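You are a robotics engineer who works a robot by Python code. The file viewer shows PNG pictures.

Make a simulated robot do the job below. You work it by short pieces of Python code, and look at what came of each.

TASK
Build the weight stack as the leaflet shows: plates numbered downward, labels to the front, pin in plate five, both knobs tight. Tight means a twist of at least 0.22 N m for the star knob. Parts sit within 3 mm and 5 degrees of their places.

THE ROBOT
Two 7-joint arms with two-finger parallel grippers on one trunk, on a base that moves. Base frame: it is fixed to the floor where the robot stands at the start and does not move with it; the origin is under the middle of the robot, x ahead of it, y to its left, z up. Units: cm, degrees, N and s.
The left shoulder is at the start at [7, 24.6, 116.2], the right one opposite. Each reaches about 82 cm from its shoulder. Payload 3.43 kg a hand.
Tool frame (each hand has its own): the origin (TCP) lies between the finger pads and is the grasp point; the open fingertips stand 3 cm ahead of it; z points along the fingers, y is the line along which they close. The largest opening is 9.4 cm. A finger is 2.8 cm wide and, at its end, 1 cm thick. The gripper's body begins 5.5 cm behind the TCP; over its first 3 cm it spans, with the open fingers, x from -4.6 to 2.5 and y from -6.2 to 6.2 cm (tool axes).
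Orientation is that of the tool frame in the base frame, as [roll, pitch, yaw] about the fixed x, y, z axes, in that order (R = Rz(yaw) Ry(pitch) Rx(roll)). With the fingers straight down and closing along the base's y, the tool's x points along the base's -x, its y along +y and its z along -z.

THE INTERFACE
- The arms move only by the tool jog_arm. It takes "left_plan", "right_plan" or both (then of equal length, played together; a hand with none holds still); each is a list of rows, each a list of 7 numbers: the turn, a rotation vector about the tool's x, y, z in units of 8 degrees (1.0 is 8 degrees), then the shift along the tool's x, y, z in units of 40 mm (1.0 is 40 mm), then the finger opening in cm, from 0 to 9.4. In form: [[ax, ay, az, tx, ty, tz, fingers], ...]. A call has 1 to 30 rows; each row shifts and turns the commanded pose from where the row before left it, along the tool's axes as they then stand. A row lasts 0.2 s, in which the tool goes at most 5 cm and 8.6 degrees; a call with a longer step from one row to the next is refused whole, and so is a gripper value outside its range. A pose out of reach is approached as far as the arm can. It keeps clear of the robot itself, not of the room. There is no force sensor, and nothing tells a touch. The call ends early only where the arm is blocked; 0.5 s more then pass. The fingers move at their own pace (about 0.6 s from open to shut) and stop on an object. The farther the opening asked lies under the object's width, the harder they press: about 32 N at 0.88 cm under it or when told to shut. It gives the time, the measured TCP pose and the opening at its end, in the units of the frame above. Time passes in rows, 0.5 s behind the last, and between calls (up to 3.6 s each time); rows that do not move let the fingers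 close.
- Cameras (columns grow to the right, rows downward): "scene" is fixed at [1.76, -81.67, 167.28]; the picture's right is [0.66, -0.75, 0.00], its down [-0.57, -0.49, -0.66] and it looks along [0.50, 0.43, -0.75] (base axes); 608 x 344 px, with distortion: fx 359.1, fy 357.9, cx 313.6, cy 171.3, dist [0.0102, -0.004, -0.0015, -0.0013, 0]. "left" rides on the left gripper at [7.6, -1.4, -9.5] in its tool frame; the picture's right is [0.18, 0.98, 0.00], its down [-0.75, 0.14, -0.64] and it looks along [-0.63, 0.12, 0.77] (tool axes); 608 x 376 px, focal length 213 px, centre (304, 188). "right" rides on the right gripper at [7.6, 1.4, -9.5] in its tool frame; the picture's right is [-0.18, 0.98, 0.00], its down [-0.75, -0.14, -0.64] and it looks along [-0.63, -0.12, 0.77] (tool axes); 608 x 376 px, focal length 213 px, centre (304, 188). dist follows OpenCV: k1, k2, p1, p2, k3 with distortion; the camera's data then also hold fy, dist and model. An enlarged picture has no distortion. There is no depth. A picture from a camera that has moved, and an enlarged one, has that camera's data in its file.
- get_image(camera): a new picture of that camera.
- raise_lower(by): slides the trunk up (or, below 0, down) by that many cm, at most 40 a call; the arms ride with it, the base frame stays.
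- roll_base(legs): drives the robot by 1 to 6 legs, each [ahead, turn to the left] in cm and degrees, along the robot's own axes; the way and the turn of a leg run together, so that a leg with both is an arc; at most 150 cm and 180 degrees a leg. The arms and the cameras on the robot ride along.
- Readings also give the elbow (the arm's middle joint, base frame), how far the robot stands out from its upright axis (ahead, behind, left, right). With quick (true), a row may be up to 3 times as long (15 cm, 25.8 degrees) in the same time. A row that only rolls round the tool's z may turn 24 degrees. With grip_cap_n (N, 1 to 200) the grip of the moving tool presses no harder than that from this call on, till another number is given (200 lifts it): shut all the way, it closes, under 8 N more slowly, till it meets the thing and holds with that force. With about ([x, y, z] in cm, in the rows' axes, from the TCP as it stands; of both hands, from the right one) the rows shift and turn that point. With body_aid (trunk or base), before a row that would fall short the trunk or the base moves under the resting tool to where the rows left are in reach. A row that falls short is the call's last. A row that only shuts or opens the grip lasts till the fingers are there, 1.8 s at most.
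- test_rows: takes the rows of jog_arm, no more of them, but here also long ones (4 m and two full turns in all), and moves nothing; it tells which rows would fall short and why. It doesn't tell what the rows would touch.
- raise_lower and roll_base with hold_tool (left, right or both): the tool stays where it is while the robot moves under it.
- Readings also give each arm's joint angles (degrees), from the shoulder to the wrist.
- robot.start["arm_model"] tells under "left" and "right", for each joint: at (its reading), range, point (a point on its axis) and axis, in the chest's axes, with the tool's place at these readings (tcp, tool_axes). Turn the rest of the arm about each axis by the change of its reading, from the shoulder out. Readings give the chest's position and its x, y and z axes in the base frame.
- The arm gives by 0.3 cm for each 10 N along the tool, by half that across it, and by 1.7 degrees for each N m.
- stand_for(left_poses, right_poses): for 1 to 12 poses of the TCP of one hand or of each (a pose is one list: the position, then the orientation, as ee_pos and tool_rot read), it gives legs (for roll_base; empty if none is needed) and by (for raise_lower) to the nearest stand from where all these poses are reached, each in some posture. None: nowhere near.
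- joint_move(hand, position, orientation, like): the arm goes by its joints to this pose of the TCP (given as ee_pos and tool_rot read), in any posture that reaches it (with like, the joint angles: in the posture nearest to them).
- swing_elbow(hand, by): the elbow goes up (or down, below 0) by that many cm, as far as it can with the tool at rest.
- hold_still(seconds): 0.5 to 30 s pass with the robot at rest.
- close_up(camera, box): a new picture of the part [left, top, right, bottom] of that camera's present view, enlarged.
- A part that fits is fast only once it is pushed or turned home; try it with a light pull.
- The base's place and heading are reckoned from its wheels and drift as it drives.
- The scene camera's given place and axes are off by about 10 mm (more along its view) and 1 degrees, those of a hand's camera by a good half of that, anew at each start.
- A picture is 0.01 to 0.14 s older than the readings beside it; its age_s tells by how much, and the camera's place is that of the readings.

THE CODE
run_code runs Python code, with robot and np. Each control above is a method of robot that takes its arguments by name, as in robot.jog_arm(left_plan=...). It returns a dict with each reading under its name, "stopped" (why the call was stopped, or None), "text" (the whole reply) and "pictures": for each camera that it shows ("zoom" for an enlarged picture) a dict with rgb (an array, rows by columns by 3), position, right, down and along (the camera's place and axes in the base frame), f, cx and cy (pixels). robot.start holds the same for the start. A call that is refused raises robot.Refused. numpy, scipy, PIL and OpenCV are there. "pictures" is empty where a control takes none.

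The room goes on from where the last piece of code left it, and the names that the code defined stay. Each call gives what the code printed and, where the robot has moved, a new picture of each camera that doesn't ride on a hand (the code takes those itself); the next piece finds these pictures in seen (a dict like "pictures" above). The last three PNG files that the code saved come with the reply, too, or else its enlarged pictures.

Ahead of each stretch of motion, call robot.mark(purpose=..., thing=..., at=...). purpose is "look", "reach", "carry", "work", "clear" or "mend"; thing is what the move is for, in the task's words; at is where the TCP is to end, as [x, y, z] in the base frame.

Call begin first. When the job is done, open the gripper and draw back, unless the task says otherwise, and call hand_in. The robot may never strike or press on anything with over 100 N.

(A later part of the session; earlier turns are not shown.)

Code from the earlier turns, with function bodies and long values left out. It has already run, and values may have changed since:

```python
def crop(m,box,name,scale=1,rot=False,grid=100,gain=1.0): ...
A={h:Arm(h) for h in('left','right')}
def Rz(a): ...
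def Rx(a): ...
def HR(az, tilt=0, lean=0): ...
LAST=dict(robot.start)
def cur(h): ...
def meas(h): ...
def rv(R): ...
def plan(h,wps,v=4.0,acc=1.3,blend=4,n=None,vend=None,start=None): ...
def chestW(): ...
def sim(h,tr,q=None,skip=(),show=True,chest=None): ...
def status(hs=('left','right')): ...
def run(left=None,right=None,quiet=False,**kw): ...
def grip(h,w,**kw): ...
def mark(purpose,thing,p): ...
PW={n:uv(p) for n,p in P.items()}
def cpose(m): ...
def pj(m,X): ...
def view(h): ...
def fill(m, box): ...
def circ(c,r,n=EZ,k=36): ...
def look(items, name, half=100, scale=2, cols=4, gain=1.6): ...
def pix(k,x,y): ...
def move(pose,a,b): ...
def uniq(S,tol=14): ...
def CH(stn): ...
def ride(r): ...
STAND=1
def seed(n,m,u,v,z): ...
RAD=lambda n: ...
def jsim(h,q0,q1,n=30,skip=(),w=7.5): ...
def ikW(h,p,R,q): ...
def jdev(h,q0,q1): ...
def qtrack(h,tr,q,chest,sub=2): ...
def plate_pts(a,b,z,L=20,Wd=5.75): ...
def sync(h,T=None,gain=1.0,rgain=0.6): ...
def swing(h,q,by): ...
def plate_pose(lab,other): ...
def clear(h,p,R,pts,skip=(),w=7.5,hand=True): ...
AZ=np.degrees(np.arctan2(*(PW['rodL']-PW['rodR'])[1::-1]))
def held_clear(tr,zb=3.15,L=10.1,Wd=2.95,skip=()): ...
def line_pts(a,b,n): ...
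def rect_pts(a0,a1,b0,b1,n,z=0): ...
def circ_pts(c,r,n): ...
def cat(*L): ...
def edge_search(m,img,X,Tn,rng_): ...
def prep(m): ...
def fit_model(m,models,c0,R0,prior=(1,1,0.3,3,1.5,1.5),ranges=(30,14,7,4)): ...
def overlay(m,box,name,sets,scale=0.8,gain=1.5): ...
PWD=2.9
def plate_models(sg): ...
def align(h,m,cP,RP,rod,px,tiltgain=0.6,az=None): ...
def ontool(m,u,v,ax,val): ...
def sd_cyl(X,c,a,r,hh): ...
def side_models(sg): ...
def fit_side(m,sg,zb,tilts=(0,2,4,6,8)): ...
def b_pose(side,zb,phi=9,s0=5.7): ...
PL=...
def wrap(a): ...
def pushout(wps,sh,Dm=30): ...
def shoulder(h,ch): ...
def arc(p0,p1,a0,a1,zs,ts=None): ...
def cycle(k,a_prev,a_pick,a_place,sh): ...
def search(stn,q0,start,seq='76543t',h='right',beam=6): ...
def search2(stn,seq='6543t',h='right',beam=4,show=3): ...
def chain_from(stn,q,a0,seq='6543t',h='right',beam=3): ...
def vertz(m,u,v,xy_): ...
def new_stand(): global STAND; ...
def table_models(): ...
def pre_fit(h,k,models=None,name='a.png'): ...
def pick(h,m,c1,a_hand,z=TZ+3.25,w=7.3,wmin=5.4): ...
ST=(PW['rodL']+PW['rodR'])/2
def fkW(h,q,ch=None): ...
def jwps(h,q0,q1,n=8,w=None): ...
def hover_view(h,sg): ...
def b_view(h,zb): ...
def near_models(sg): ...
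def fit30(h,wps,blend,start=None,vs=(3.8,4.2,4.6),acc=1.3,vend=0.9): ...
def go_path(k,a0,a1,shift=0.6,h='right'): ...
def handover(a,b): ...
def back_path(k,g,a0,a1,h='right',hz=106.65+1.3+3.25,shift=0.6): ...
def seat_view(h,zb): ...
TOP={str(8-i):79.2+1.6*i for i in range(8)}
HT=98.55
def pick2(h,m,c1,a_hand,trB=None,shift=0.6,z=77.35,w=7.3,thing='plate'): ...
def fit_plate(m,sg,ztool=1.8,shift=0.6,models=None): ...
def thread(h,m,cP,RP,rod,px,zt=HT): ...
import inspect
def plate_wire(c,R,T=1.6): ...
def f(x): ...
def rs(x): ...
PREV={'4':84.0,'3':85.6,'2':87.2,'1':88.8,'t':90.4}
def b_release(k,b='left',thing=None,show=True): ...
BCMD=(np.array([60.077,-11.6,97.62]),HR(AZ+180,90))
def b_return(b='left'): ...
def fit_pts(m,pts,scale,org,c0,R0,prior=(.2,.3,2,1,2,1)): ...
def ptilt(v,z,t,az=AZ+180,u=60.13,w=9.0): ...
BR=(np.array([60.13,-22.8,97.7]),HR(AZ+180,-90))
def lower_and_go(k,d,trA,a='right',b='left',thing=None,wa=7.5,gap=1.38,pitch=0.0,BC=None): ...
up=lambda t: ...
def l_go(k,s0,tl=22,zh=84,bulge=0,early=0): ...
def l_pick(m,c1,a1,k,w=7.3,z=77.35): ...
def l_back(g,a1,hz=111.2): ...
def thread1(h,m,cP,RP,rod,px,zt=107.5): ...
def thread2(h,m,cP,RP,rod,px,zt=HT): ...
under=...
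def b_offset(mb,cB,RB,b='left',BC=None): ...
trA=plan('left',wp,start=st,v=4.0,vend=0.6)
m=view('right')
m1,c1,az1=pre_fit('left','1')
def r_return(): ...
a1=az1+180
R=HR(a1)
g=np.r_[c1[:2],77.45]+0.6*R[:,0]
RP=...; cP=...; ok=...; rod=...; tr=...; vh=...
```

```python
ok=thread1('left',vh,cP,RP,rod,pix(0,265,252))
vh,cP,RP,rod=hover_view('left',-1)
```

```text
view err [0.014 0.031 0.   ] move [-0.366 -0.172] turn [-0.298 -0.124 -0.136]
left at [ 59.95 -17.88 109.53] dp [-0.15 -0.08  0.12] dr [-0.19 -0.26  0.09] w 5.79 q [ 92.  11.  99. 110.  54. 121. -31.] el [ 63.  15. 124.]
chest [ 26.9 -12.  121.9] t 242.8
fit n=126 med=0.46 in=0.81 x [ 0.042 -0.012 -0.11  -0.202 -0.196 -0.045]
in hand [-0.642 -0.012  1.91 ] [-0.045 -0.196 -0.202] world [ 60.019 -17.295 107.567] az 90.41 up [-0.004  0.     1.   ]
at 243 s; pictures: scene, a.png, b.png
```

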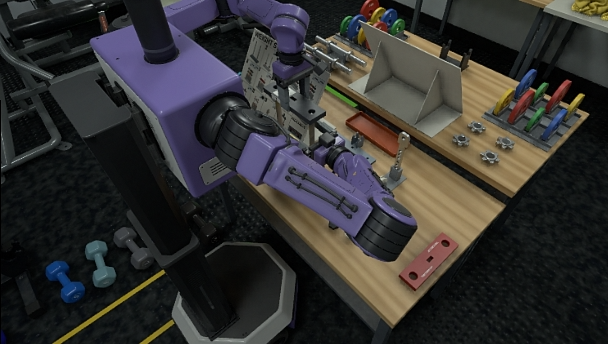

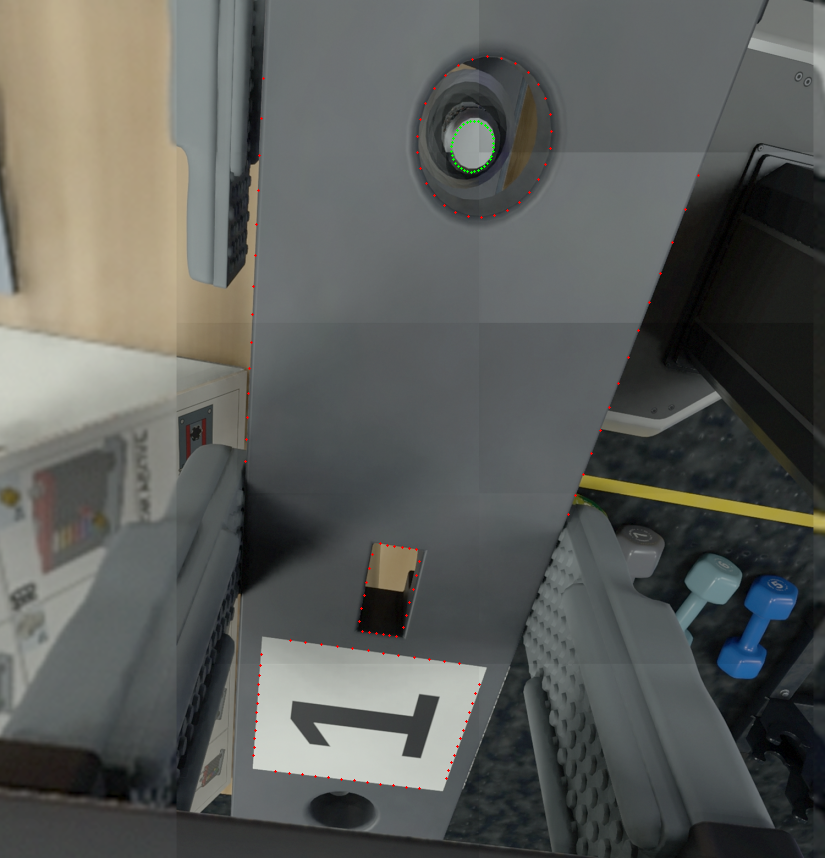

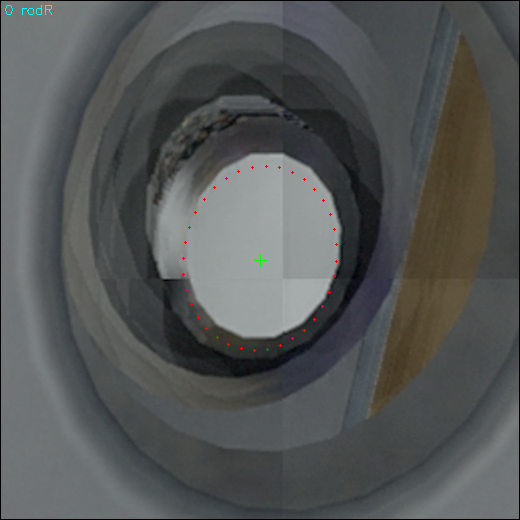

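```python
p,R=cur('left'); zt=p[2]-(cP[2]-HT)+0.1
tr=plan('left',[(p+[0.05,0.06,-1.0],),(p+[0.05,0.06,-2.6],)],v=0.9,acc=0.45,vend=0.9,blend=0.3)
tr+=plan('left',[(np.r_[p[:2]+[0.08,0.06],zt],)],start=tr[-1],v=1.7,acc=1.0,vend=0.6)
ok=run(left=tr)
m=view('left'); fill(m,[1450,0,2550,1550]); cP,RP=fit_plate(m,-1)
mb=view('right'); fill(mb,[1250,500,2450,1500])
cB,RB=fit_model(mb,[under],cP,RP,prior=(.1,.3,.3,.7,.7,.7),ranges=(14,8,4)); print(cB,rv(RB@Rz(AZ).T)); d,w=b_offset(mb,cB,RB,'right')
overlay(mb,[1000,300,2700,1600],'b.png',[(under[0]@RB.T+cB,(255,0,0))],0.5,gain=2.2)
```

```text
left at [ 60.13 -17.87 100.43] dp [-0.05 -0.13 -0.06] dr [-0.19 -0.16 -0.01] w 5.79 q [ 84.  12.  91. 111.  47. 112. -27.] el [ 62.  16. 119.]
chest [ 26.9 -11.9 121.9] t 245.2
fit n=111 med=0.44 in=0.81 x [ 0.039 -0.01  -0.106 -0.204 -0.199 -0.114]
in hand [-0.639 -0.01   1.906] [-0.114 -0.199 -0.204] world [ 60.143 -17.204  98.513] az 90.34 up [-0.003 -0.001  1.   ]
fit n=58 med=0.51 in=0.93 x [0.029 0.113 0.035 0.092 0.581 0.134]
[ 60.029 -17.176  98.548] [-0.513 -0.066  0.167]
B should move [-0.084 -0.103  0.078] turn [-0.76  -0.097  0.393] cmd-meas [-0.027 -0.021  0.029]
at 245 s; pictures: scene, b.png
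```

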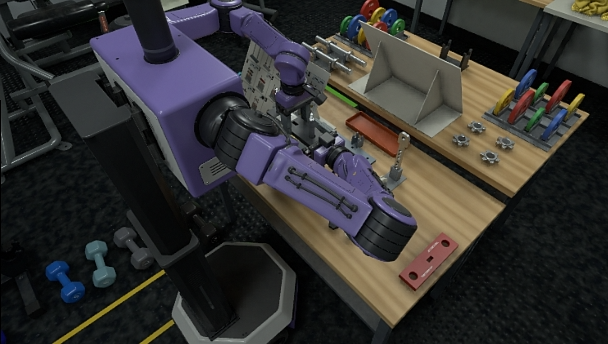

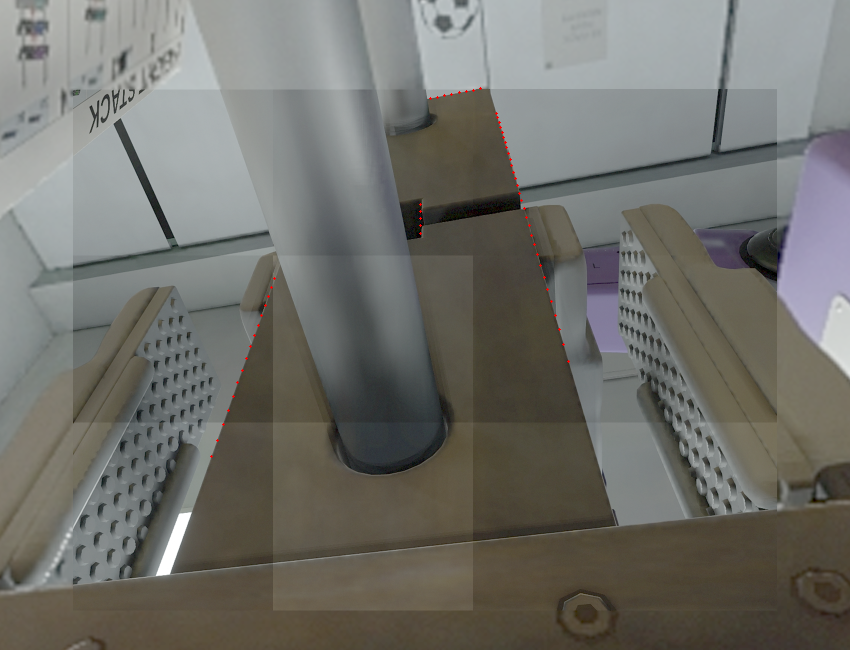

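```python
p,R=cur('left'); st=(p+[0,0,.3],R,7.6)
wpL=[ptilt(-17.3,104,0,u=60.1,w=9.4),ptilt(-11,106.5,14,u=60.1,w=9.4),ptilt(-4.5,105,42,u=62,w=9.4),ptilt(-3.5,100.5,70,u=62,w=9.4),ptilt(-7,97.9,88,u=60.1,w=9.4),(BCMD[0]+[-0.15,0,0.08],BCMD[1],9.4)]
trL=plan('left',wpL,start=st,v=3.8,vend=0.5); q=sim('left',trL)
Q,em=qtrack('left',trL,LAST['left_joint angles'],chestW()); rg=A['left'].rng; print(np.minimum(Q-rg[:,0],rg[:,1]-Q).min(0).round())
sim('left',plan('left',[(np.r_[BCMD[0][:2],91.8],)],start=trL[-1],v=2),q)
```

```text
left rows 20 err 0.01 lim 7 q [  11.   51.  129.  121.  126.   40. -108.] el [ 40.  34. 103.] [(2.5, 'rodL', 'fing', 7), (2.75, 'rodL', 'body', 19), (3.87, 'rodR', 'body', 0), (4.54, 'rodL', 'body2', 0)]
[75. 35. 14.  7. 36. 50. 62.]
left rows 5 err 0.01 lim 18 q [   8.   46.  128.  111.  126.   45. -119.] el [ 39.  32. 100.] [(2.75, 'rodL', 'body', 0), (3.77, 'rodL', 'fing', 0), (5.75, 'rodL', 'body2', 0)]
at 245 s; pictures: none, as the robot has not moved
```

```python
ok=lower_and_go('1',np.array([-0.05,0,0.04]),trL,a='left',b='right',BC=BR)
if ok and abs(meas('right')[0][2]-cur('right')[0][2])<0.25 and np.abs(rv(meas('right')[1]@cur('right')[1].T)).max()<1.5:
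    b_release('1','right',show=False)
m=view('left'); fill(m,[1350,900,2350,1500]); 
overlay(m,[1000,300,2700,1600],'c.png',[(side_models(1)[0][0]@Rz(AZ).T+np.r_[ST[:2],TOP['1']],(255,0,0))],0.55)
m=view('right'); fill(m,[1250,900,2450,1500]); _=crop(m,[900,500,2800,1600],'b.png',0.5,gain=2.2)
```

```text
B width 5.79 [ 60.066 -22.756  97.64 ] [ 0.296  0.046 -0.014]
left at [ 59.81 -11.72  97.65] dp [-0.12 -0.12 -0.05] dr [-0.16 -0.12 -0.31] w 9.4 q [  15.   52.  124.  121.  130.   39. -112.] el [ 40.  34. 103.]
right at [ 60.13 -22.78  90.16] dp [-0.    0.02 -0.02] dr [-0.02  0.47 -0.12] w 5.79 q [  48.   66.   80.  108.   20.  -56. -128.] el [ 44. -62. 112.]
chest [ 26.8 -11.9 122. ] t 252.2
at 254 s; pictures: scene, c.png, b.png
```

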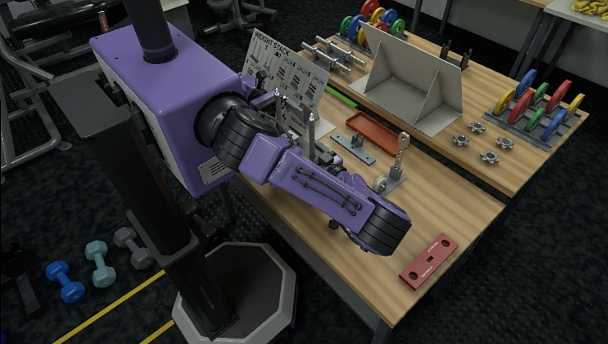

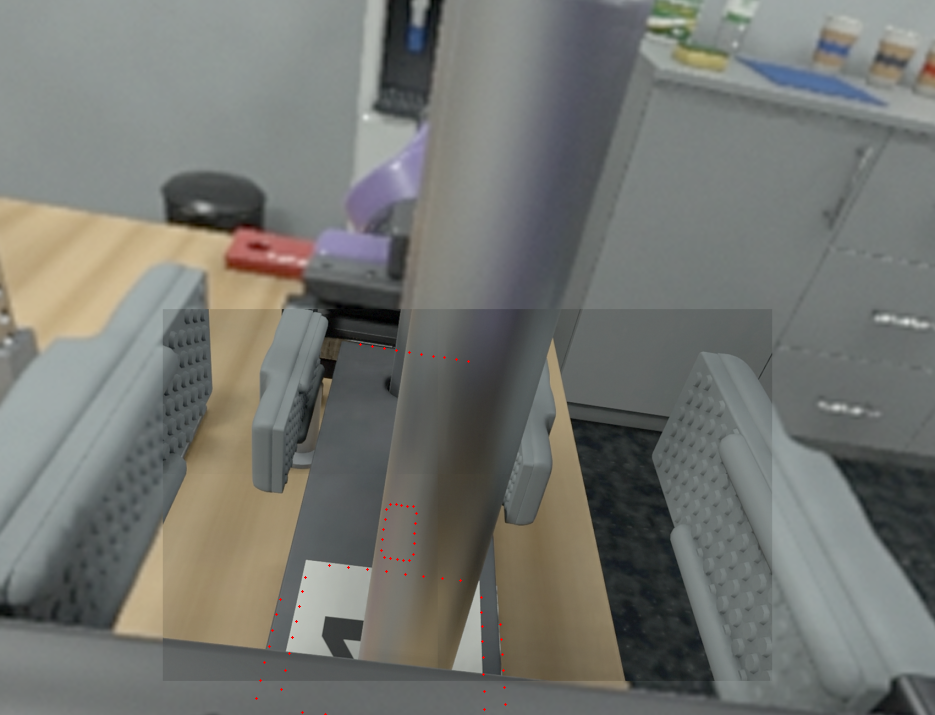

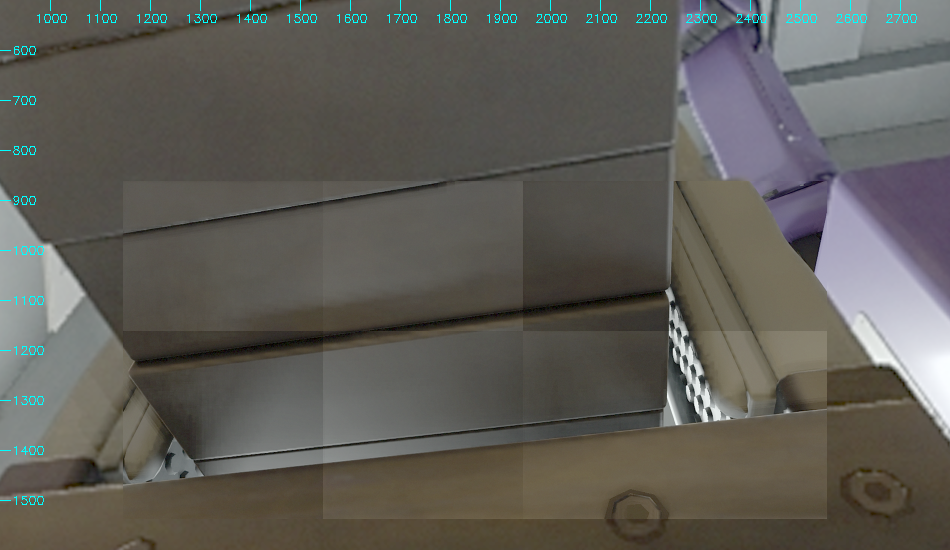

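```python
ct,azt=plate_pose(*PL['t']); print(ct,azt)
p,R=cur('right'); ch=chestW(); q0=np.array(LAST['right_joint angles'],float); rg=A['right'].rng
def r_top(a1,zh=87):
    g=np.r_[ct[:2],zh]+0.6*HR(a1)[:,0]; a0=AZ+180; aa=lambda t:a0+(a1-a0)*t
    wp=[(p+[0,-5,0.8],HR(a0,-88),8),(p+[1,-13,3],HR(a0,-72),7.5),(np.array([64,-48,93]),HR(aa(.3),-42),7.3),(np.array([66.5,-61,91]),HR(aa(.75),-12),7.3),(g,HR(a1),7.3)]
    return plan('right',wp,v=4.0,vend=0.6),g
for a1 in (azt,azt+180):
    tr,g=r_top(a1); q=sim('right',tr); gg=np.r_[g[:2],77.35]; t1=plan('right',[(gg,)],start=tr[-1],v=2.4)
    wb=back_path('t',gg,a1,AZ+180,hz=111.2); t2=plan('right',wb,start=(gg,HR(a1),0),v=4); t3=plan('right',[(np.r_[wb[-1][0][:2],100.35],)],start=t2[-1],v=2)
    sim('right',t1+t2+t3,q); held_clear(t2)
    Q,em=qtrack('right',tr+t1+t2+t3,q0,ch); print(a1,len(tr),len(t2),'err %.2f'%em,np.minimum(Q-rg[:,0],rg[:,1]-Q).min(0).round(),Q[-1].round(),'travel',np.abs(np.diff(Q,axis=0)).sum(0).round())
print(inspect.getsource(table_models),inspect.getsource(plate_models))
```

```text
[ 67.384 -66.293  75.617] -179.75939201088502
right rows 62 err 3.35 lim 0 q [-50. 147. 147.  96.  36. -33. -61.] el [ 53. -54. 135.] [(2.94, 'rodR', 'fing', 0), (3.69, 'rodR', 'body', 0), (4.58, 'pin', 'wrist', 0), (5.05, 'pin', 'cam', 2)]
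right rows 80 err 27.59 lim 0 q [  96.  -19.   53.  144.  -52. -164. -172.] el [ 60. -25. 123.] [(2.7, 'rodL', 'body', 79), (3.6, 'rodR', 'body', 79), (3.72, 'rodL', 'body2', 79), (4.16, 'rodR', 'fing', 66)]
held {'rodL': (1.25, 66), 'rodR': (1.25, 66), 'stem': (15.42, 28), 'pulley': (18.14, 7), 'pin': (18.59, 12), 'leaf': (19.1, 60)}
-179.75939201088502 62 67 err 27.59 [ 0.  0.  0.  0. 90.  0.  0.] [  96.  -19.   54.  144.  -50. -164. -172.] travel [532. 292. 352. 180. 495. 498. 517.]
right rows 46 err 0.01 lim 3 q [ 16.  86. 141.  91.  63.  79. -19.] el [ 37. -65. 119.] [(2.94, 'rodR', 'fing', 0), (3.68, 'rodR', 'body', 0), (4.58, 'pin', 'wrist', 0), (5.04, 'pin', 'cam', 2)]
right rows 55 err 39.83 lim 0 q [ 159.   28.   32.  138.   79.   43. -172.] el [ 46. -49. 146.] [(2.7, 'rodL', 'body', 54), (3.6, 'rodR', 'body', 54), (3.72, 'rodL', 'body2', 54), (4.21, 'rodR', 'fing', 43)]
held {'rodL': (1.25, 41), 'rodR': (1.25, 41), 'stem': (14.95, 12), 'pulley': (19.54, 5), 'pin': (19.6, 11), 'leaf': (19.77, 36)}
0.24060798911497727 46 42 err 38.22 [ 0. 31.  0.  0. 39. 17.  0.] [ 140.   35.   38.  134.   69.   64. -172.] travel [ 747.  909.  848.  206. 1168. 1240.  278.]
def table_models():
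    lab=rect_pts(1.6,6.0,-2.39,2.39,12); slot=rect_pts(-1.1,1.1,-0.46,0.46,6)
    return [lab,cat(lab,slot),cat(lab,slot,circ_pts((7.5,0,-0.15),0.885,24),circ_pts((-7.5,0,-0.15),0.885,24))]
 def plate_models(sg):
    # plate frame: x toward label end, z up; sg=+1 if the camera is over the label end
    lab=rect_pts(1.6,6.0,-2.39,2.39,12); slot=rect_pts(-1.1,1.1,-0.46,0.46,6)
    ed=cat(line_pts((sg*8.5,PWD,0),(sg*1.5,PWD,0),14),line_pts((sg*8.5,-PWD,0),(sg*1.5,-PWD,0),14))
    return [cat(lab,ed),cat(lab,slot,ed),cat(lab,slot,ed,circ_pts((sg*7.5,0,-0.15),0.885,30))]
at 254 s; pictures: none, as the robot has not moved
```

```python
for a1 in (azt+360,azt+540):
    tr,g=r_top(a1); q=sim('right',tr); gg=np.r_[g[:2],77.35]; t1=plan('right',[(gg,)],start=tr[-1],v=2.4)
    wb=back_path('t',gg,a1,AZ+180,hz=111.2); t2=plan('right',wb,start=(gg,HR(a1),0),v=4); t3=plan('right',[(np.r_[wb[-1][0][:2],100.35],)],start=t2[-1],v=2)
    sim('right',t1+t2+t3,q); held_clear(t2)
    Q,em=qtrack('right',tr+t1+t2+t3,q0,ch); print(a1,len(tr),len(t2),'err %.2f'%em,np.minimum(Q-rg[:,0],rg[:,1]-Q).min(0).round(),Q[-1].round(),'travel',np.abs(np.diff(Q,axis=0)).sum(0).round())
```

```text
right rows 24 err 0.01 lim 24 q [ 46.  90. 108.  93. -71. -76.  25.] el [ 37. -65. 121.] [(2.94, 'rodR', 'fing', 0), (3.67, 'rodR', 'body', 0), (4.58, 'pin', 'wrist', 0), (5.04, 'pin', 'cam', 2)]
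right rows 35 err 0.01 lim 9 q [  50.   29.  119.  129.  -49. -155.   61.] el [ 55. -48. 106.] [(2.7, 'rodL', 'body', 34), (3.6, 'rodR', 'body', 34), (3.72, 'rodL', 'body2', 34), (4.17, 'rodR', 'fing', 24)]
held {'rodL': (1.25, 21), 'rodR': (1.25, 21), 'stem': (15.38, 9), 'pulley': (20.51, 1), 'leaf': (21.19, 21), 'pin': (22.31, 3)}
180.24060798911498 24 22 err 0.01 [90. 41. 11. 11. 87. 11. 42.] [  51.   29.  118.  129.  -49. -153.   60.] travel [105. 157.  87. 110. 190. 158. 214.]
right rows 24 err 0.00 lim 17 q [  68.   88.   86.   91.  -70.  -76. -155.] el [ 38. -65. 120.] [(2.94, 'rodR', 'fing', 0), (3.67, 'rodR', 'body', 0), (4.58, 'pin', 'wrist', 0), (5.04, 'pin', 'cam', 2)]
right rows 35 err 0.01 lim 10 q [  83.   37.   91.  129.  -60. -111.   38.] el [ 59. -51. 119.] [(2.7, 'rodL', 'body', 34), (3.6, 'rodR', 'body', 34), (3.72, 'rodL', 'body2', 34), (4.16, 'rodR', 'fing', 24)]
held {'rodL': (1.25, 21), 'rodR': (1.25, 21), 'stem': (18.66, 12), 'pulley': (20.51, 1), 'leaf': (21.19, 21), 'pin': (22.21, 4)}
360.240607989115 24 22 err 0.01 [68. 51. 36. 12. 91. 32. 10.] [  84.   37.   90.  129.  -60. -110.   38.] travel [ 97. 119.  69.  98. 173. 183. 329.]
at 254 s; pictures: none, as the robot has not moved
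```

```python
a1=azt+540; tr,g=r_top(a1); mark('reach','top plate',np.r_[g[:2],77.35]); ok=run(right=tr)
def top_models(rh=1.2,table=True,sg=1):
    slot=rect_pts(-1.1,1.1,-0.48,0.48,6)
    if table: ed=cat(line_pts((-9.5,PWD,0),(8.5,PWD,0),24),line_pts((-9.5,-PWD,0),(8.5,-PWD,0),24),line_pts((-10,-2.5,0),(-10,2.5,0),10))
    else: ed=cat(line_pts((8.5,PWD,0),(1.5,PWD,0),14),line_pts((8.5,-PWD,0),(1.5,-PWD,0),14))
    hs=[circ_pts((7.5,0,-0.15),rh,30)]+([circ_pts((-7.5,0,-0.15),rh,24)] if table else [])
    return [ed,cat(ed,slot),cat(ed,slot,*hs)]
mt=view('right'); R0=Rz(a1); u=pj(mt,rect_pts(-10,9.5,-2.9,2.9,6)[0]@R0.T+ct); box=[u[:,0].min()-30,0,u[:,0].max()+30,u[:,1].max()+30]; fill(mt,box)
c1,R1=fit_model(mt,top_models()[:2],ct,R0,prior=(.6,.6,.05,1.5,.1,.1),ranges=(26,12,6,4)); print(c1,c1-ct,rv(R1@R0.T))
overlay(mt,[box[0]-100,0,box[2]+100,box[3]+50],'a.png',[(top_models()[-1][0]@R1.T+c1,(0,255,255))],0.75)
```

```text
right at [ 67.51 -66.36  86.67] dp [-0.48 -0.07 -0.33] dr [ 0.3  -0.   -0.49] w 7.4 q [  74.   88.   80.   92.  -70.  -76. -155.] el [ 37. -65. 120.]
chest [ 26.7 -12.  121.7] t 258.8
fit n=82 med=0.28 in=0.79 x [-0.089 -0.11  -0.111 -0.042  0.084 -0.004]
[ 67.296 -66.404  75.505] [-0.088 -0.111 -0.111] [-0.004  0.084 -0.042]
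at 259 s; pictures: scene, a.png
```

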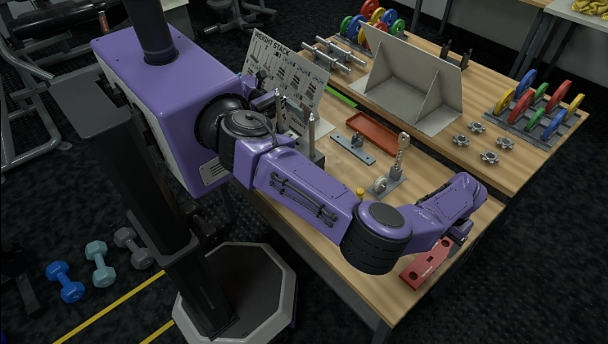

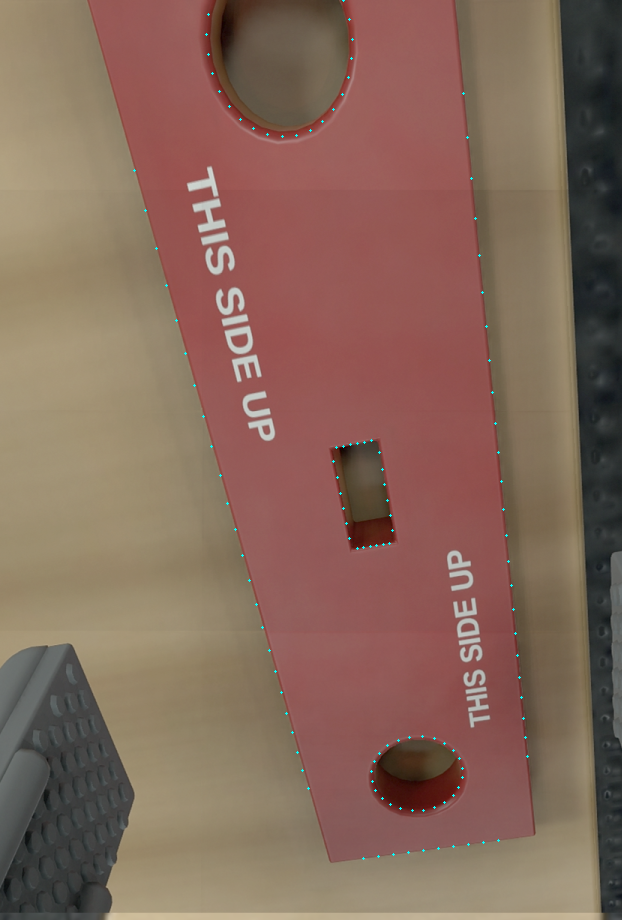

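```python
az1=np.degrees(np.arctan2(R1[1,0],R1[0,0]))+360
g,R,ok=pick2('right',mt,c1,az1,None,z=77.25,thing='top plate')
if ok:
    wp=back_path('t',g,az1,AZ+180,hz=111.2); tr=plan('right',wp,v=4.0,vend=0.6); sim('right',tr); held_clear(tr); mark('carry','top plate',np.r_[ST[:2],100.35])
    ok=run(right=tr)
def hover_top(h='right'):
    m=view(h); m['st']=STAND; fill(m,[1200,0,2400,1400]); md=top_models(table=False)
    md=[cat(x,line_pts((-5,PWD,0),(-2,PWD,0),8),line_pts((-5,-PWD,0),(-2,-PWD,0),8)) for x in md]
    cP,RP=fit_plate(m,1,models=md); 
    overlay(m,[1100,0,2600,1560],'a.png',[(md[-1][0]@RP.T+cP,(0,255,255)),(circ(PW['rodR'],0.3),(0,255,0))],0.55)
    look([(m,'rodR',PW['rodR'],.3)],'b.png',half=130,scale=2.0); return m,cP,RP@Rz(180),'rodR'
if ok: vh,cP,RP,rod=hover_top()
```

```text
right at [ 67.83 -66.24  77.01] dp [-0.07  0.16 -0.24] dr [0.4  0.   0.06] w 7.4 q [  67.   77.   73.   79.  -71.  -59. -163.] el [ 42. -64. 117.]
chest [ 26.7 -12.  121.7] t 261.0
A width 5.75
right rows 23 err 0.01 lim 10 q [ 105.   36.   93.  127.  -37. -112.   38.] el [ 58. -51. 128.] [(4.15, 'rodR', 'fing', 18), (6.25, 'rodL', 'fing', 22), (10.46, 'rodL', 'body', 22), (11.64, 'rodR', 'body', 20)]
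held {'rodL': (1.25, 22), 'rodR': (1.25, 22), 'stem': (18.75, 11), 'pulley': (20.63, 1), 'leaf': (21.19, 22), 'pin': (22.34, 3)}
right at [ 60.37 -17.63 111.25] dp [0.27 0.13 0.05] dr [0.2  0.2  0.19] w 5.75 q [ 106.   36.   92.  126.  -37. -112.   37.] el [ 58. -51. 128.]
chest [ 26.8 -11.9 121.5] t 267.1
fit n=86 med=0.56 in=0.81 x [-0.078  0.008  0.173  0.12   0.095 -0.111]
in hand [-0.678 -0.008  1.627] [-0.111  0.095  0.12 ] world [ 60.36  -16.997 109.567] az -89.29 up [ 0.007 -0.003  1.   ]
at 267 s; pictures: scene, a.png, b.png
```

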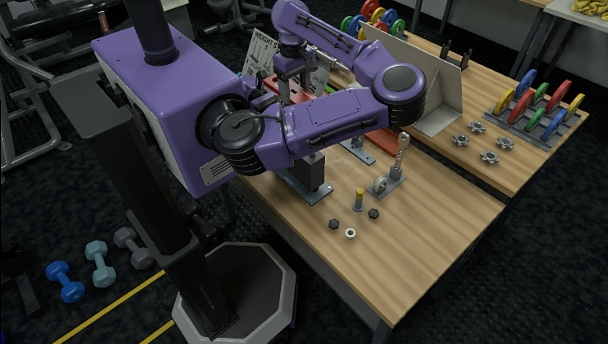

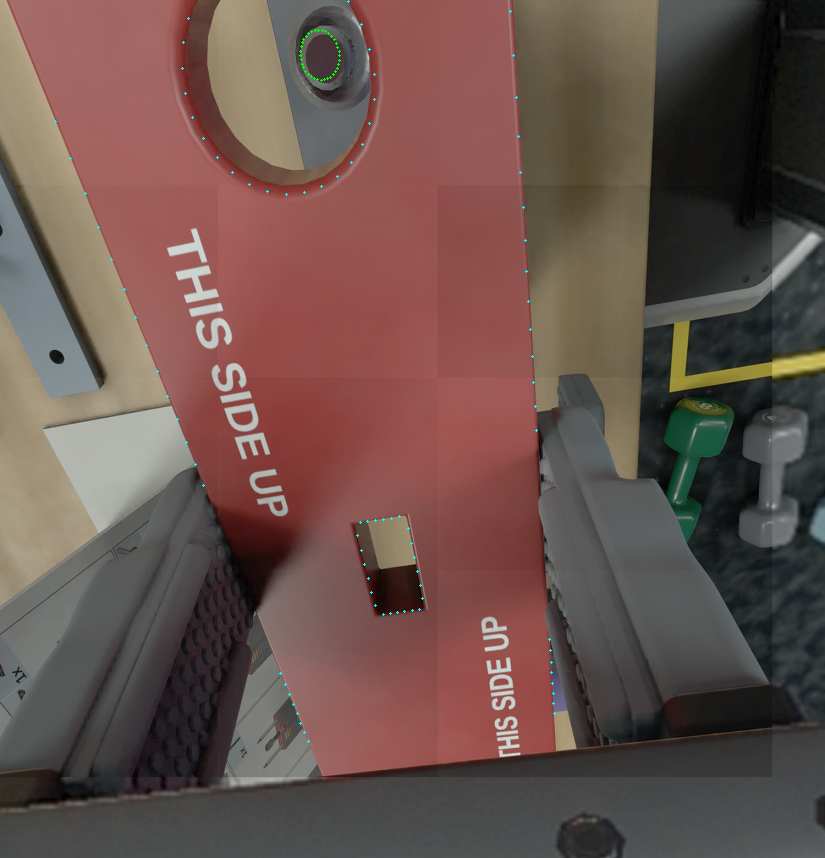

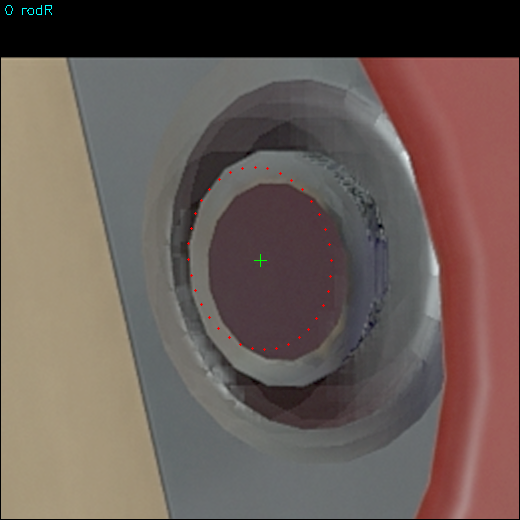

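```python
f,Rn=align('right',vh,cP,RP,rod,pix(0,277,271))
tr=plan('right',[(f(108.3),Rn),(f(HT),)],v=1.8,acc=0.6,vend=0.6,blend=0.5); ok=run(right=tr)
def top_side(full=True):
    t=np.radians(np.linspace(-115,115,24)); hole=(np.c_[7.5+1.33*np.cos(t),1.33*np.sin(t),0*t],np.c_[-np.sin(t),np.cos(t),0*t])
    ed=cat(line_pts((9,PWD,0),(2,PWD,0),14),line_pts((9,-PWD,0),(2,-PWD,0),14))
    far=cat(line_pts((-10,-PWD,0),(-10,-1.2,0),6),line_pts((-3,-PWD,0),(-9.5,-PWD,0),8),line_pts((-1.1,-0.48,0),(1.1,-0.48,0),5))
    return cat(ed,far),hole
mb=view('left'); fill(mb,[1250,350,2450,1500]); ed,hole=top_side()
cB,RB=fit_model(mb,[ed],np.r_[ST[:2],HT],Rz(AZ),prior=(.2,.4,.3,.7,.7,.7),ranges=(24,12,6,4)); print(cB,rv(RB@Rz(AZ).T)); d,w=b_offset(mb,cB,RB)
overlay(mb,[1000,300,2700,1600],'c.png',[(cat(ed,hole)[0]@RB.T+cB,(0,255,255))],0.65)
```

```text
view err [ 0.062 -0.048  0.   ] move [-0.319 -0.108] turn [-0.114 -0.227 -0.439]
right at [ 60.06 -17.93 100.47] dp [-0.04 -0.1   0.29] dr [ 0.12  0.16 -0.19] w 5.75 q [  91.   36.   86.  129.  -59. -104.   36.] el [ 59. -51. 122.]
chest [ 26.9 -11.9 121.5] t 270.3
fit n=45 med=0.39 in=0.91 x [-0.826  0.001  0.189 -0.096  0.147  0.92 ]
[ 60.106 -17.979  98.739] [-0.151  0.919 -0.096]
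B should move [ 0.227 -0.573  0.366] turn [-0.001  0.856  0.166] cmd-meas [0.078 0.108 0.141]
at 270 s; pictures: scene, c.png
```

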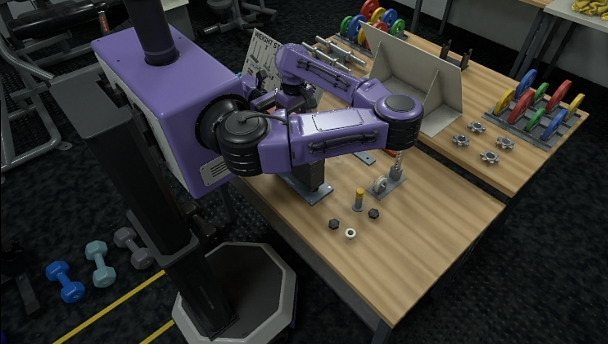

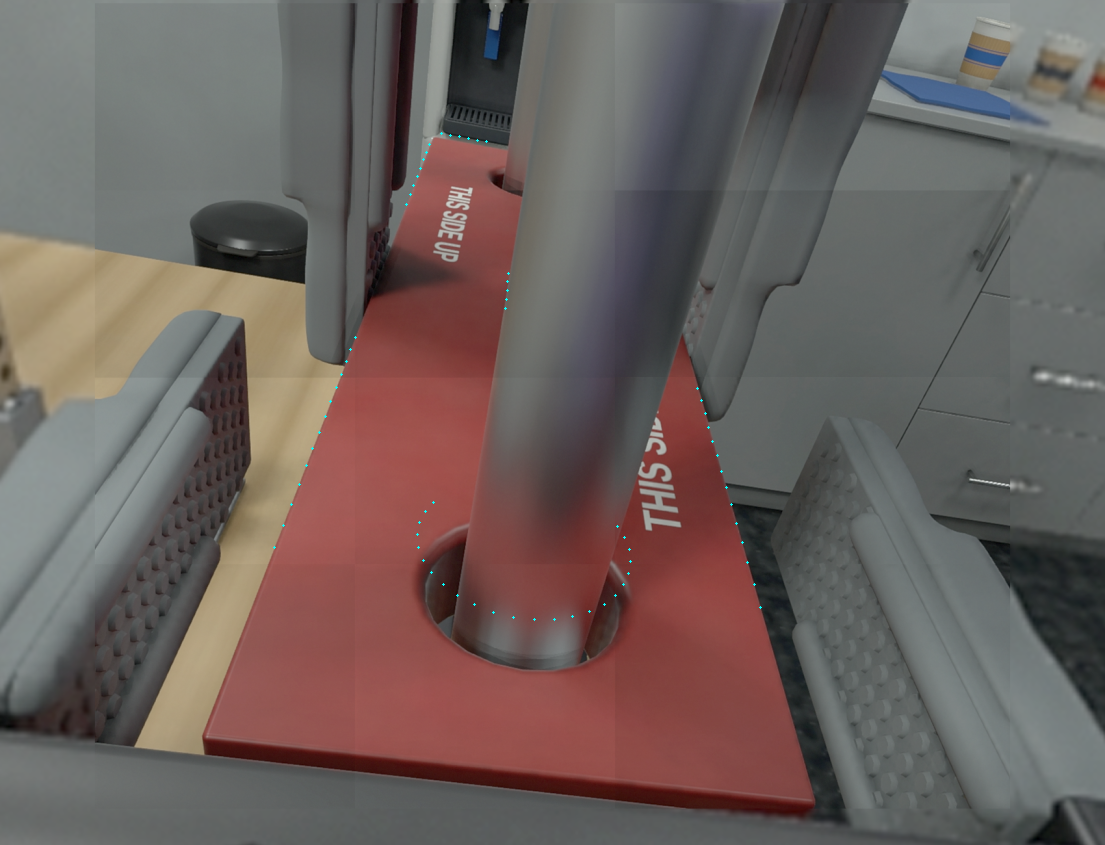

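```python
c0,R0=fit_pts(mb,[((10,-PWD,0),(204,736)),((10,PWD,0),(814,802)),((-10,-PWD,0),(433,138))],0.65,[1000,300],np.r_[ST[:2],HT],Rz(AZ),prior=(.3,.4,.5,1,1,1))
def top_side():
    t=np.radians(np.linspace(-100,100,24)); hole=(np.c_[7.5+1.3*np.cos(t),1.3*np.sin(t),0*t],np.c_[-np.sin(t),np.cos(t),0*t])
    ed=cat(line_pts((9.7,PWD,0),(2,PWD,0),14),line_pts((9.7,-PWD,0),(2,-PWD,0),14),line_pts((9.96,-2.6,0),(9.96,2.6,0),12))
    far=cat(line_pts((-9.96,-PWD,0),(-9.96,-1.2,0),6),line_pts((-3,-PWD,0),(-9.5,-PWD,0),8))
    return cat(ed,far,hole)
cB,RB=fit_model(mb,[top_side()],c0,R0,prior=(.3,.4,.3,.7,.7,.7),ranges=(8,6,4)); print(cB,rv(RB@Rz(AZ).T)); d,w=b_offset(mb,cB,RB)
overlay(mb,[1000,300,2700,1600],'c.png',[(top_side()[0]@RB.T+cB,(0,255,255))],0.65)
print({k:np.round(v,2) for k,v in PW.items() if not k.startswith('p') or k.startswith('pi') or k.startswith('pu')})
```

```text
res [ 0.  -0.1  0.   0.1 -0.1  0. ]
fit n=64 med=0.33 in=0.94 x [-0.014  0.014  0.037 -0.04  -0.062 -0.63 ]
[ 60.063 -17.2    98.771] [-0.286 -0.319 -0.237]
B should move [0.215 0.204 0.384] turn [-0.136 -0.382  0.025] cmd-meas [0.078 0.108 0.141]
{'bFR': array([ 56.15, -28.4 ,  75.48]), 'bBR': array([ 64.17, -28.38,  75.48]), 'bFL': array([56.1 , -5.9 , 75.48]), 'bBL': array([64.08, -5.88, 75.49]), 'rodR': array([ 60.13, -24.65, 106.66]), 'bumpA': array([54.17,  5.95, 76.45]), 'bumpB': array([ 93.06, -63.7 ,  76.46]), 'bush': array([ 56.54, -45.54,  76.37]), 'knob1': array([ 55.52, -39.62,  75.96]), 'knob2': array([ 67.22, -45.12,  76.02]), 'pin': array([ 66.17, -39.55,  82.68]), 'cbL': array([ 83.59, -12.53,  75.05]), 'cbM': array([ 83.59, -20.05,  75.08]), 'cbR': array([ 83.65, -27.53,  75.06]), 'tpN': array([ 59.89, -66.32,  75.62]), 'eye': array([ 83.84, -39.56,  93.11]), 'leafR': array([68.42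, -7.94, 74.18]), 'standC': array([87.41, -7.78, 74.3 ]), 'rodL': array([ 60.07,  -9.65, 106.65]), 'bush2': array([91.29, 31.56, 76.37]), 'leafTR': array([ 83.14,  -7.93, 100.5 ]), 'leafTL': array([ 82.66,  34.24, 100.5 ]), 'tpF': array([ 74.88, -66.26,  75.62])}
at 270 s; pictures: c.png
```

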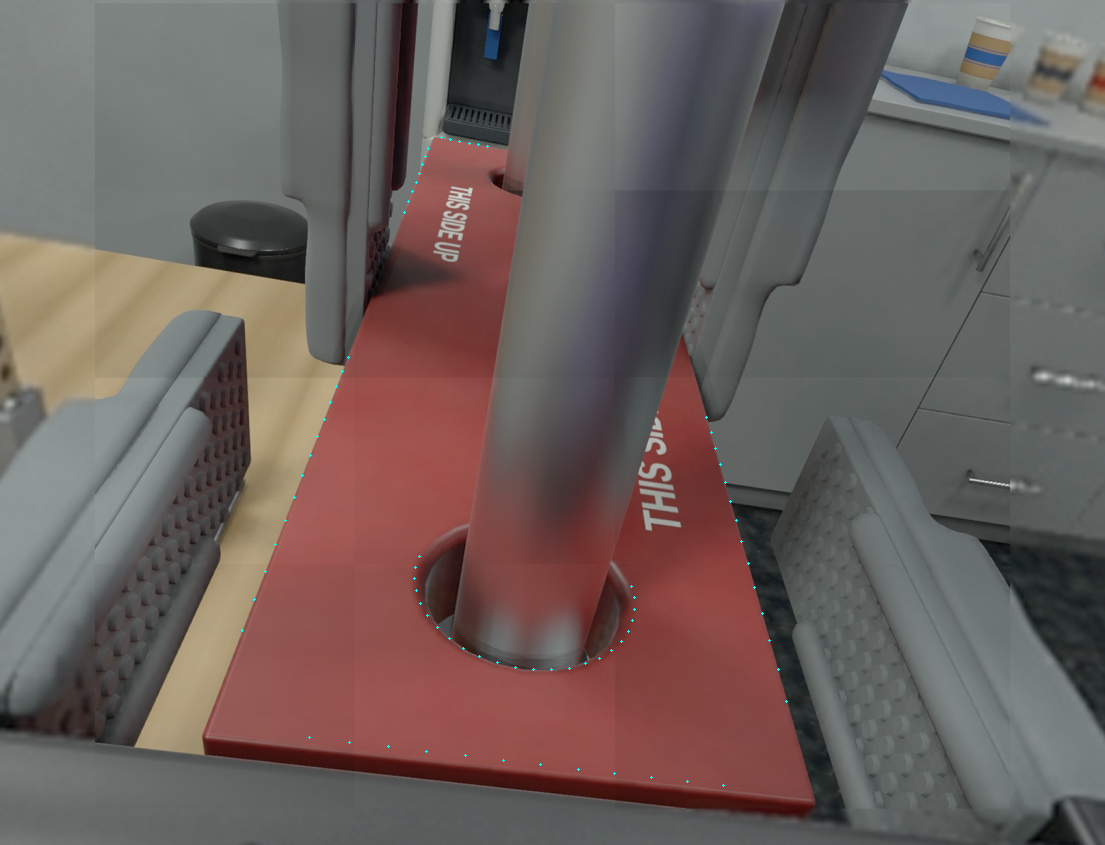

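```python
p,R=cur('right'); st=(p+[0,0,.3],R,7.6); SP=np.array([84.15,-39.56,95.2])
Rs=HR(AZ+180,6)
wp=[(p+[0,0,3],R,7.6),(p+[9,-1,4],R,6),(np.array([81,-35,104]),Rs,4.5),(SP+[0,0,6]-0*Rs[:,2],Rs,4.0)]
trA=plan('right',wp,start=st,v=3.8,vend=0.6); q=sim('right',trA)
gs=SP-0.4*Rs[:,2]; t1=plan('right',[(gs,)],start=trA[-1],v=2)
t2=plan('right',[(gs+[0,0,7],),(np.array([78,-31,111]),),(np.array([68,-18.5,114.5]),),(np.array([60.1,-17.15,114.5]),),(np.array([60.1,-17.15,97.2]),)],start=t1[-1],v=3.5)
q=sim('right',t1+t2,q,skip=('stem',))
Q,em=qtrack('right',trA+t1+t2,LAST['right_joint angles'],chestW()); print(np.minimum(Q-rg[:,0],rg[:,1]-Q).min(0).round())
```

```text
right rows 14 err 0.00 lim 14 q [  86.   47.   93.   85.  -59. -115.  -15.] el [ 56. -56. 120.] [(2.88, 'rodL', 'body', 0), (3.3, 'stem', 'fing', 13), (3.61, 'rodR', 'body', 0), (4.11, 'rodR', 'fing', 2)]
right rows 24 err 0.01 lim 18 q [  92.   30.   79.  125.  -61. -105.   39.] el [ 61. -48. 122.] [(1.14, 'rodL', 'body2', 23), (1.2, 'rodR', 'cam', 23), (1.24, 'rodL', 'body', 22), (5.32, 'rodR', 'fing', 19)]
[ 57.  53.  54.  14.  97.  38. 132.]
at 270 s; pictures: none, as the robot has not moved
```

```python
ok=lower_and_go('t',np.array([0.17,0.1,0.3]),trA,thing='top plate')
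m=view('left'); fill(m,[1250,350,2450,1500])
cB,RB=fit_model(m,[top_side()],np.r_[ST[:2],92.4],Rz(AZ),prior=(.3,.4,.3,.7,1.5,.7),ranges=(20,10,6,4)); print(cB,rv(RB@Rz(AZ).T))
rodm=lambda k,z0,z1,cam:np.vstack([np.r_[PW[k][:2],z]+s_*0.8*np.r_[np.cross([0,0,1],(PW[k]-cam)*[1,1,0])/np.linalg.norm((PW[k]-cam)[:2])] for z in np.arange(z0,z1,0.5) for s_ in (-1,1)])
overlay(m,[1000,300,2700,1600],'c.png',[(top_side()[0]@RB.T+cB,(0,255,255)),(rodm('rodL',92.5,99,cpose(m)[0]),(0,255,0)),(rodm('rodR',92.5,99,cpose(m)[0]),(0,255,0))],0.65)
```

```text
B width 6.25 [ 59.931 -11.758  97.79 ] [ 0.025 -0.198 -0.314]
fit n=8 med=0.08 in=1.00 x [-0.002  0.128 -0.188 -3.122  3.095 -0.   ]
[ 59.975 -17.155  92.212] [-3.095 -0.015 -3.122]
at 271 s; pictures: scene, c.png
```

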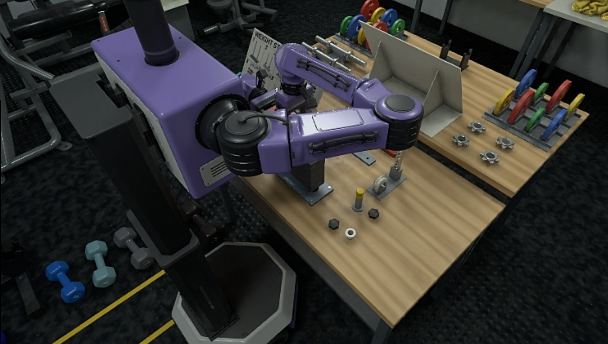

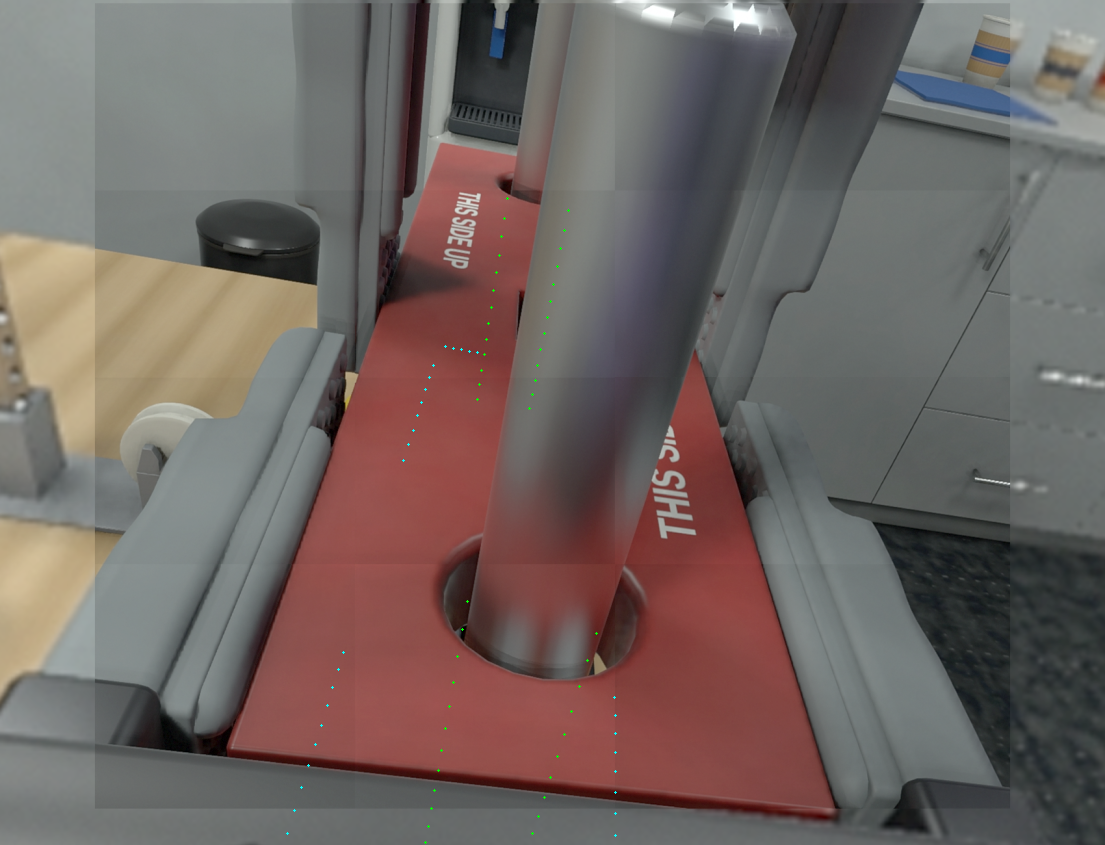

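```python
c0,R0=fit_pts(m,[((10,-PWD,0),(229,748)),((10,PWD,0),(835,812)),((-10,-PWD,0),(441,144))],0.65,[1000,300],np.r_[ST[:2],HT],Rz(AZ),prior=(.3,.4,.5,1,1,1))
cB,RB=fit_model(m,[top_side()],c0,R0,prior=(.3,.4,.3,.7,.7,.7),ranges=(8,6,4)); print(cB,rv(RB@Rz(AZ).T))
p,Rt=m['T']
for s_ in (5.45,10):
    for y in (-2.9,2.9): print(s_,y,'top in tool',Rt.T@(cB+RB@[s_,y,0]-p))
status()
mr=view('right'); fill(mr,[1200,0,2900,700]); _=crop(mr,[900,0,3000,1400],'r.png',0.55)
```

```text
res [ 0.  -0.1 -0.   0.1 -0.1  0. ]
fit n=73 med=0.52 in=0.78 x [ 0.069  0.001  0.048  0.116  0.103 -0.101]
[ 60.011 -17.094  98.896] [-0.196  0.317 -0.009]
5.45 -2.9 top in tool [ 1.089 -2.877 -0.09 ]
5.45 2.9 top in tool [ 1.121  2.923 -0.074]
10 -2.9 top in tool [ 1.07  -2.864 -4.64 ]
10 2.9 top in tool [ 1.102  2.936 -4.624]
left at [ 59.93 -11.76  97.79] dp [-0.13 -0.21 -0.19] dr [ 0.03 -0.2  -0.31] w 6.25 q [  16.   53.  125.  122.  130.   38. -110.] el [ 41.  34. 103.]
right at [ 59.99 -17.74 100.52] dp [-0.1   0.09  0.34] dr [0.42 0.26 0.21] w 5.75 q [  91.   36.   86.  130.  -59. -104.   36.] el [ 59. -51. 122.]
chest [ 26.9 -11.9 121.5] t 271.4
at 271 s; pictures: r.png
```

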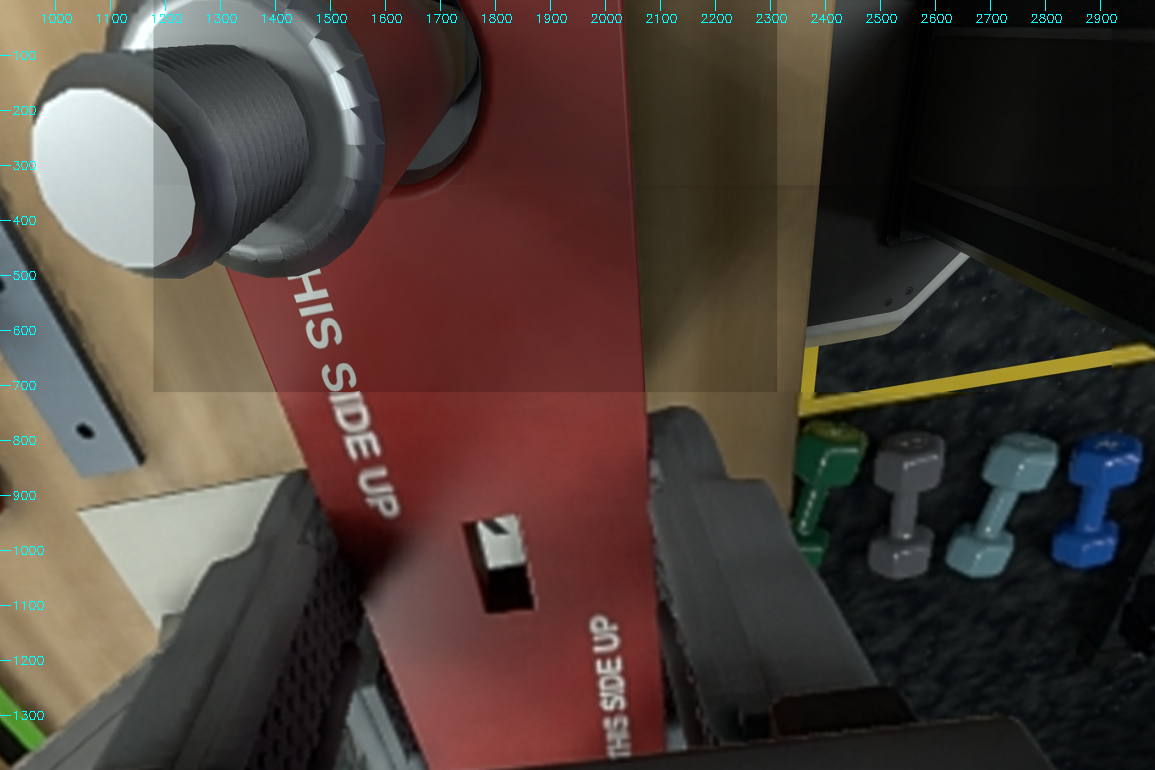

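```python
pb,Rb=cur('left'); mark('mend','top plate',pb+[0,0,.35]); pn=pb+[0.05,0.1,0.35]
run(left=[(pb,Rb,6.8),(pn,Rb,6.8),(pn,Rb,6.8),(pn,Rb,0)])
if LAST['left_width']<5.98:
    p,R=cur('right'); end=np.r_[60.1,-11.55,PREV['t']+1.4]; up=lambda t:Rx(-t)@BCMD[1]
    mark('carry','top plate',end)
    run(right=[(p,R,7.5),(p+[0,0,0.3],R,7.6)],quiet=True)
    trB=plan('left',[(np.r_[end[:2],pn[2]-2],up(0.3)),(end,up(-0.3))],v=1.6,acc=0.6,vend=0.35,blend=0.5)
    ok=run(right=trA,left=trB)
    m=view('left'); fill(m,[1250,350,2450,1500])
    cB,RB=fit_model(m,[top_side()],np.r_[ST[:2],92.5],Rz(AZ),prior=(.3,.4,.3,.7,1.5,.7),ranges=(20,10,6,4)); print(cB,rv(RB@Rz(AZ).T))
    overlay(m,[1000,300,2700,1600],'c.png',[(top_side()[0]@RB.T+cB,(0,255,255)),(rodm('rodL',92.5,99,cpose(m)[0]),(0,255,0)),(rodm('rodR',92.5,99,cpose(m)[0]),(0,255,0))],0.65)
```

```text
left at [ 60.   -11.47  98.11] dp [-0.12 -0.02 -0.22] dr [-0.14 -0.48 -0.21] w 5.98 q [  16.   53.  125.  122.  130.   38. -110.] el [ 40.  34. 103.]
chest [ 26.9 -11.9 121.5] t 273.8
at 274 s; pictures: scene
```

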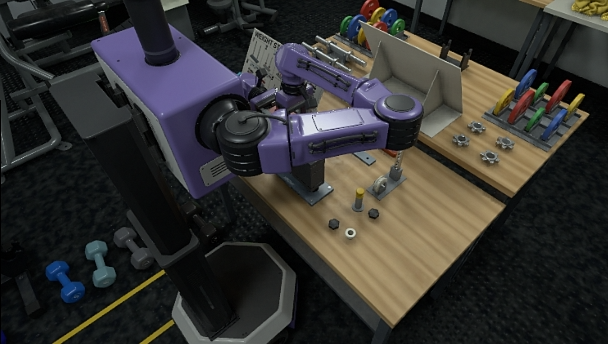

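```python
m=view('left'); fill(m,[1250,350,2450,1500])
cB,RB=fit_model(m,[top_side()],cB,RB,prior=(.3,.4,.3,.7,.7,.7),ranges=(20,10,6,4)); print(cB,rv(RB@Rz(AZ).T))
p,Rt=m['T']
for s_ in (5.45,10):
    for y in (-2.9,2.9): print(s_,y,'top in tool',Rt.T@(cB+RB@[s_,y,0]-p))
overlay(m,[1000,300,2700,1600],'c.png',[(top_side()[0]@RB.T+cB,(0,255,255))],0.65); status()
```

```text
fit n=61 med=1.05 in=0.72 x [-0.122 -0.149 -0.102  0.641  0.494  2.775]
[ 60.159 -17.215  98.794] [-0.702  3.092  0.628]
5.45 -2.9 top in tool [ 0.459 -2.9    0.201]
5.45 2.9 top in tool [0.807 2.888 0.285]
10 -2.9 top in tool [ 0.416 -2.832 -4.348]
10 2.9 top in tool [ 0.764  2.957 -4.264]
left at [ 60.   -11.47  98.11] dp [-0.12 -0.02 -0.22] dr [-0.14 -0.48 -0.21] w 5.98 q [  16.   53.  125.  122.  130.   38. -110.] el [ 40.  34. 103.]
right at [ 59.91 -17.79 100.51] dp [-0.19  0.04  0.33] dr [ 0.12  0.66 -0.09] w 5.75 q [  91.   36.   86.  129.  -58. -104.   36.] el [ 59. -51. 122.]
chest [ 26.9 -11.9 121.5] t 273.8
at 274 s; pictures: c.png
```

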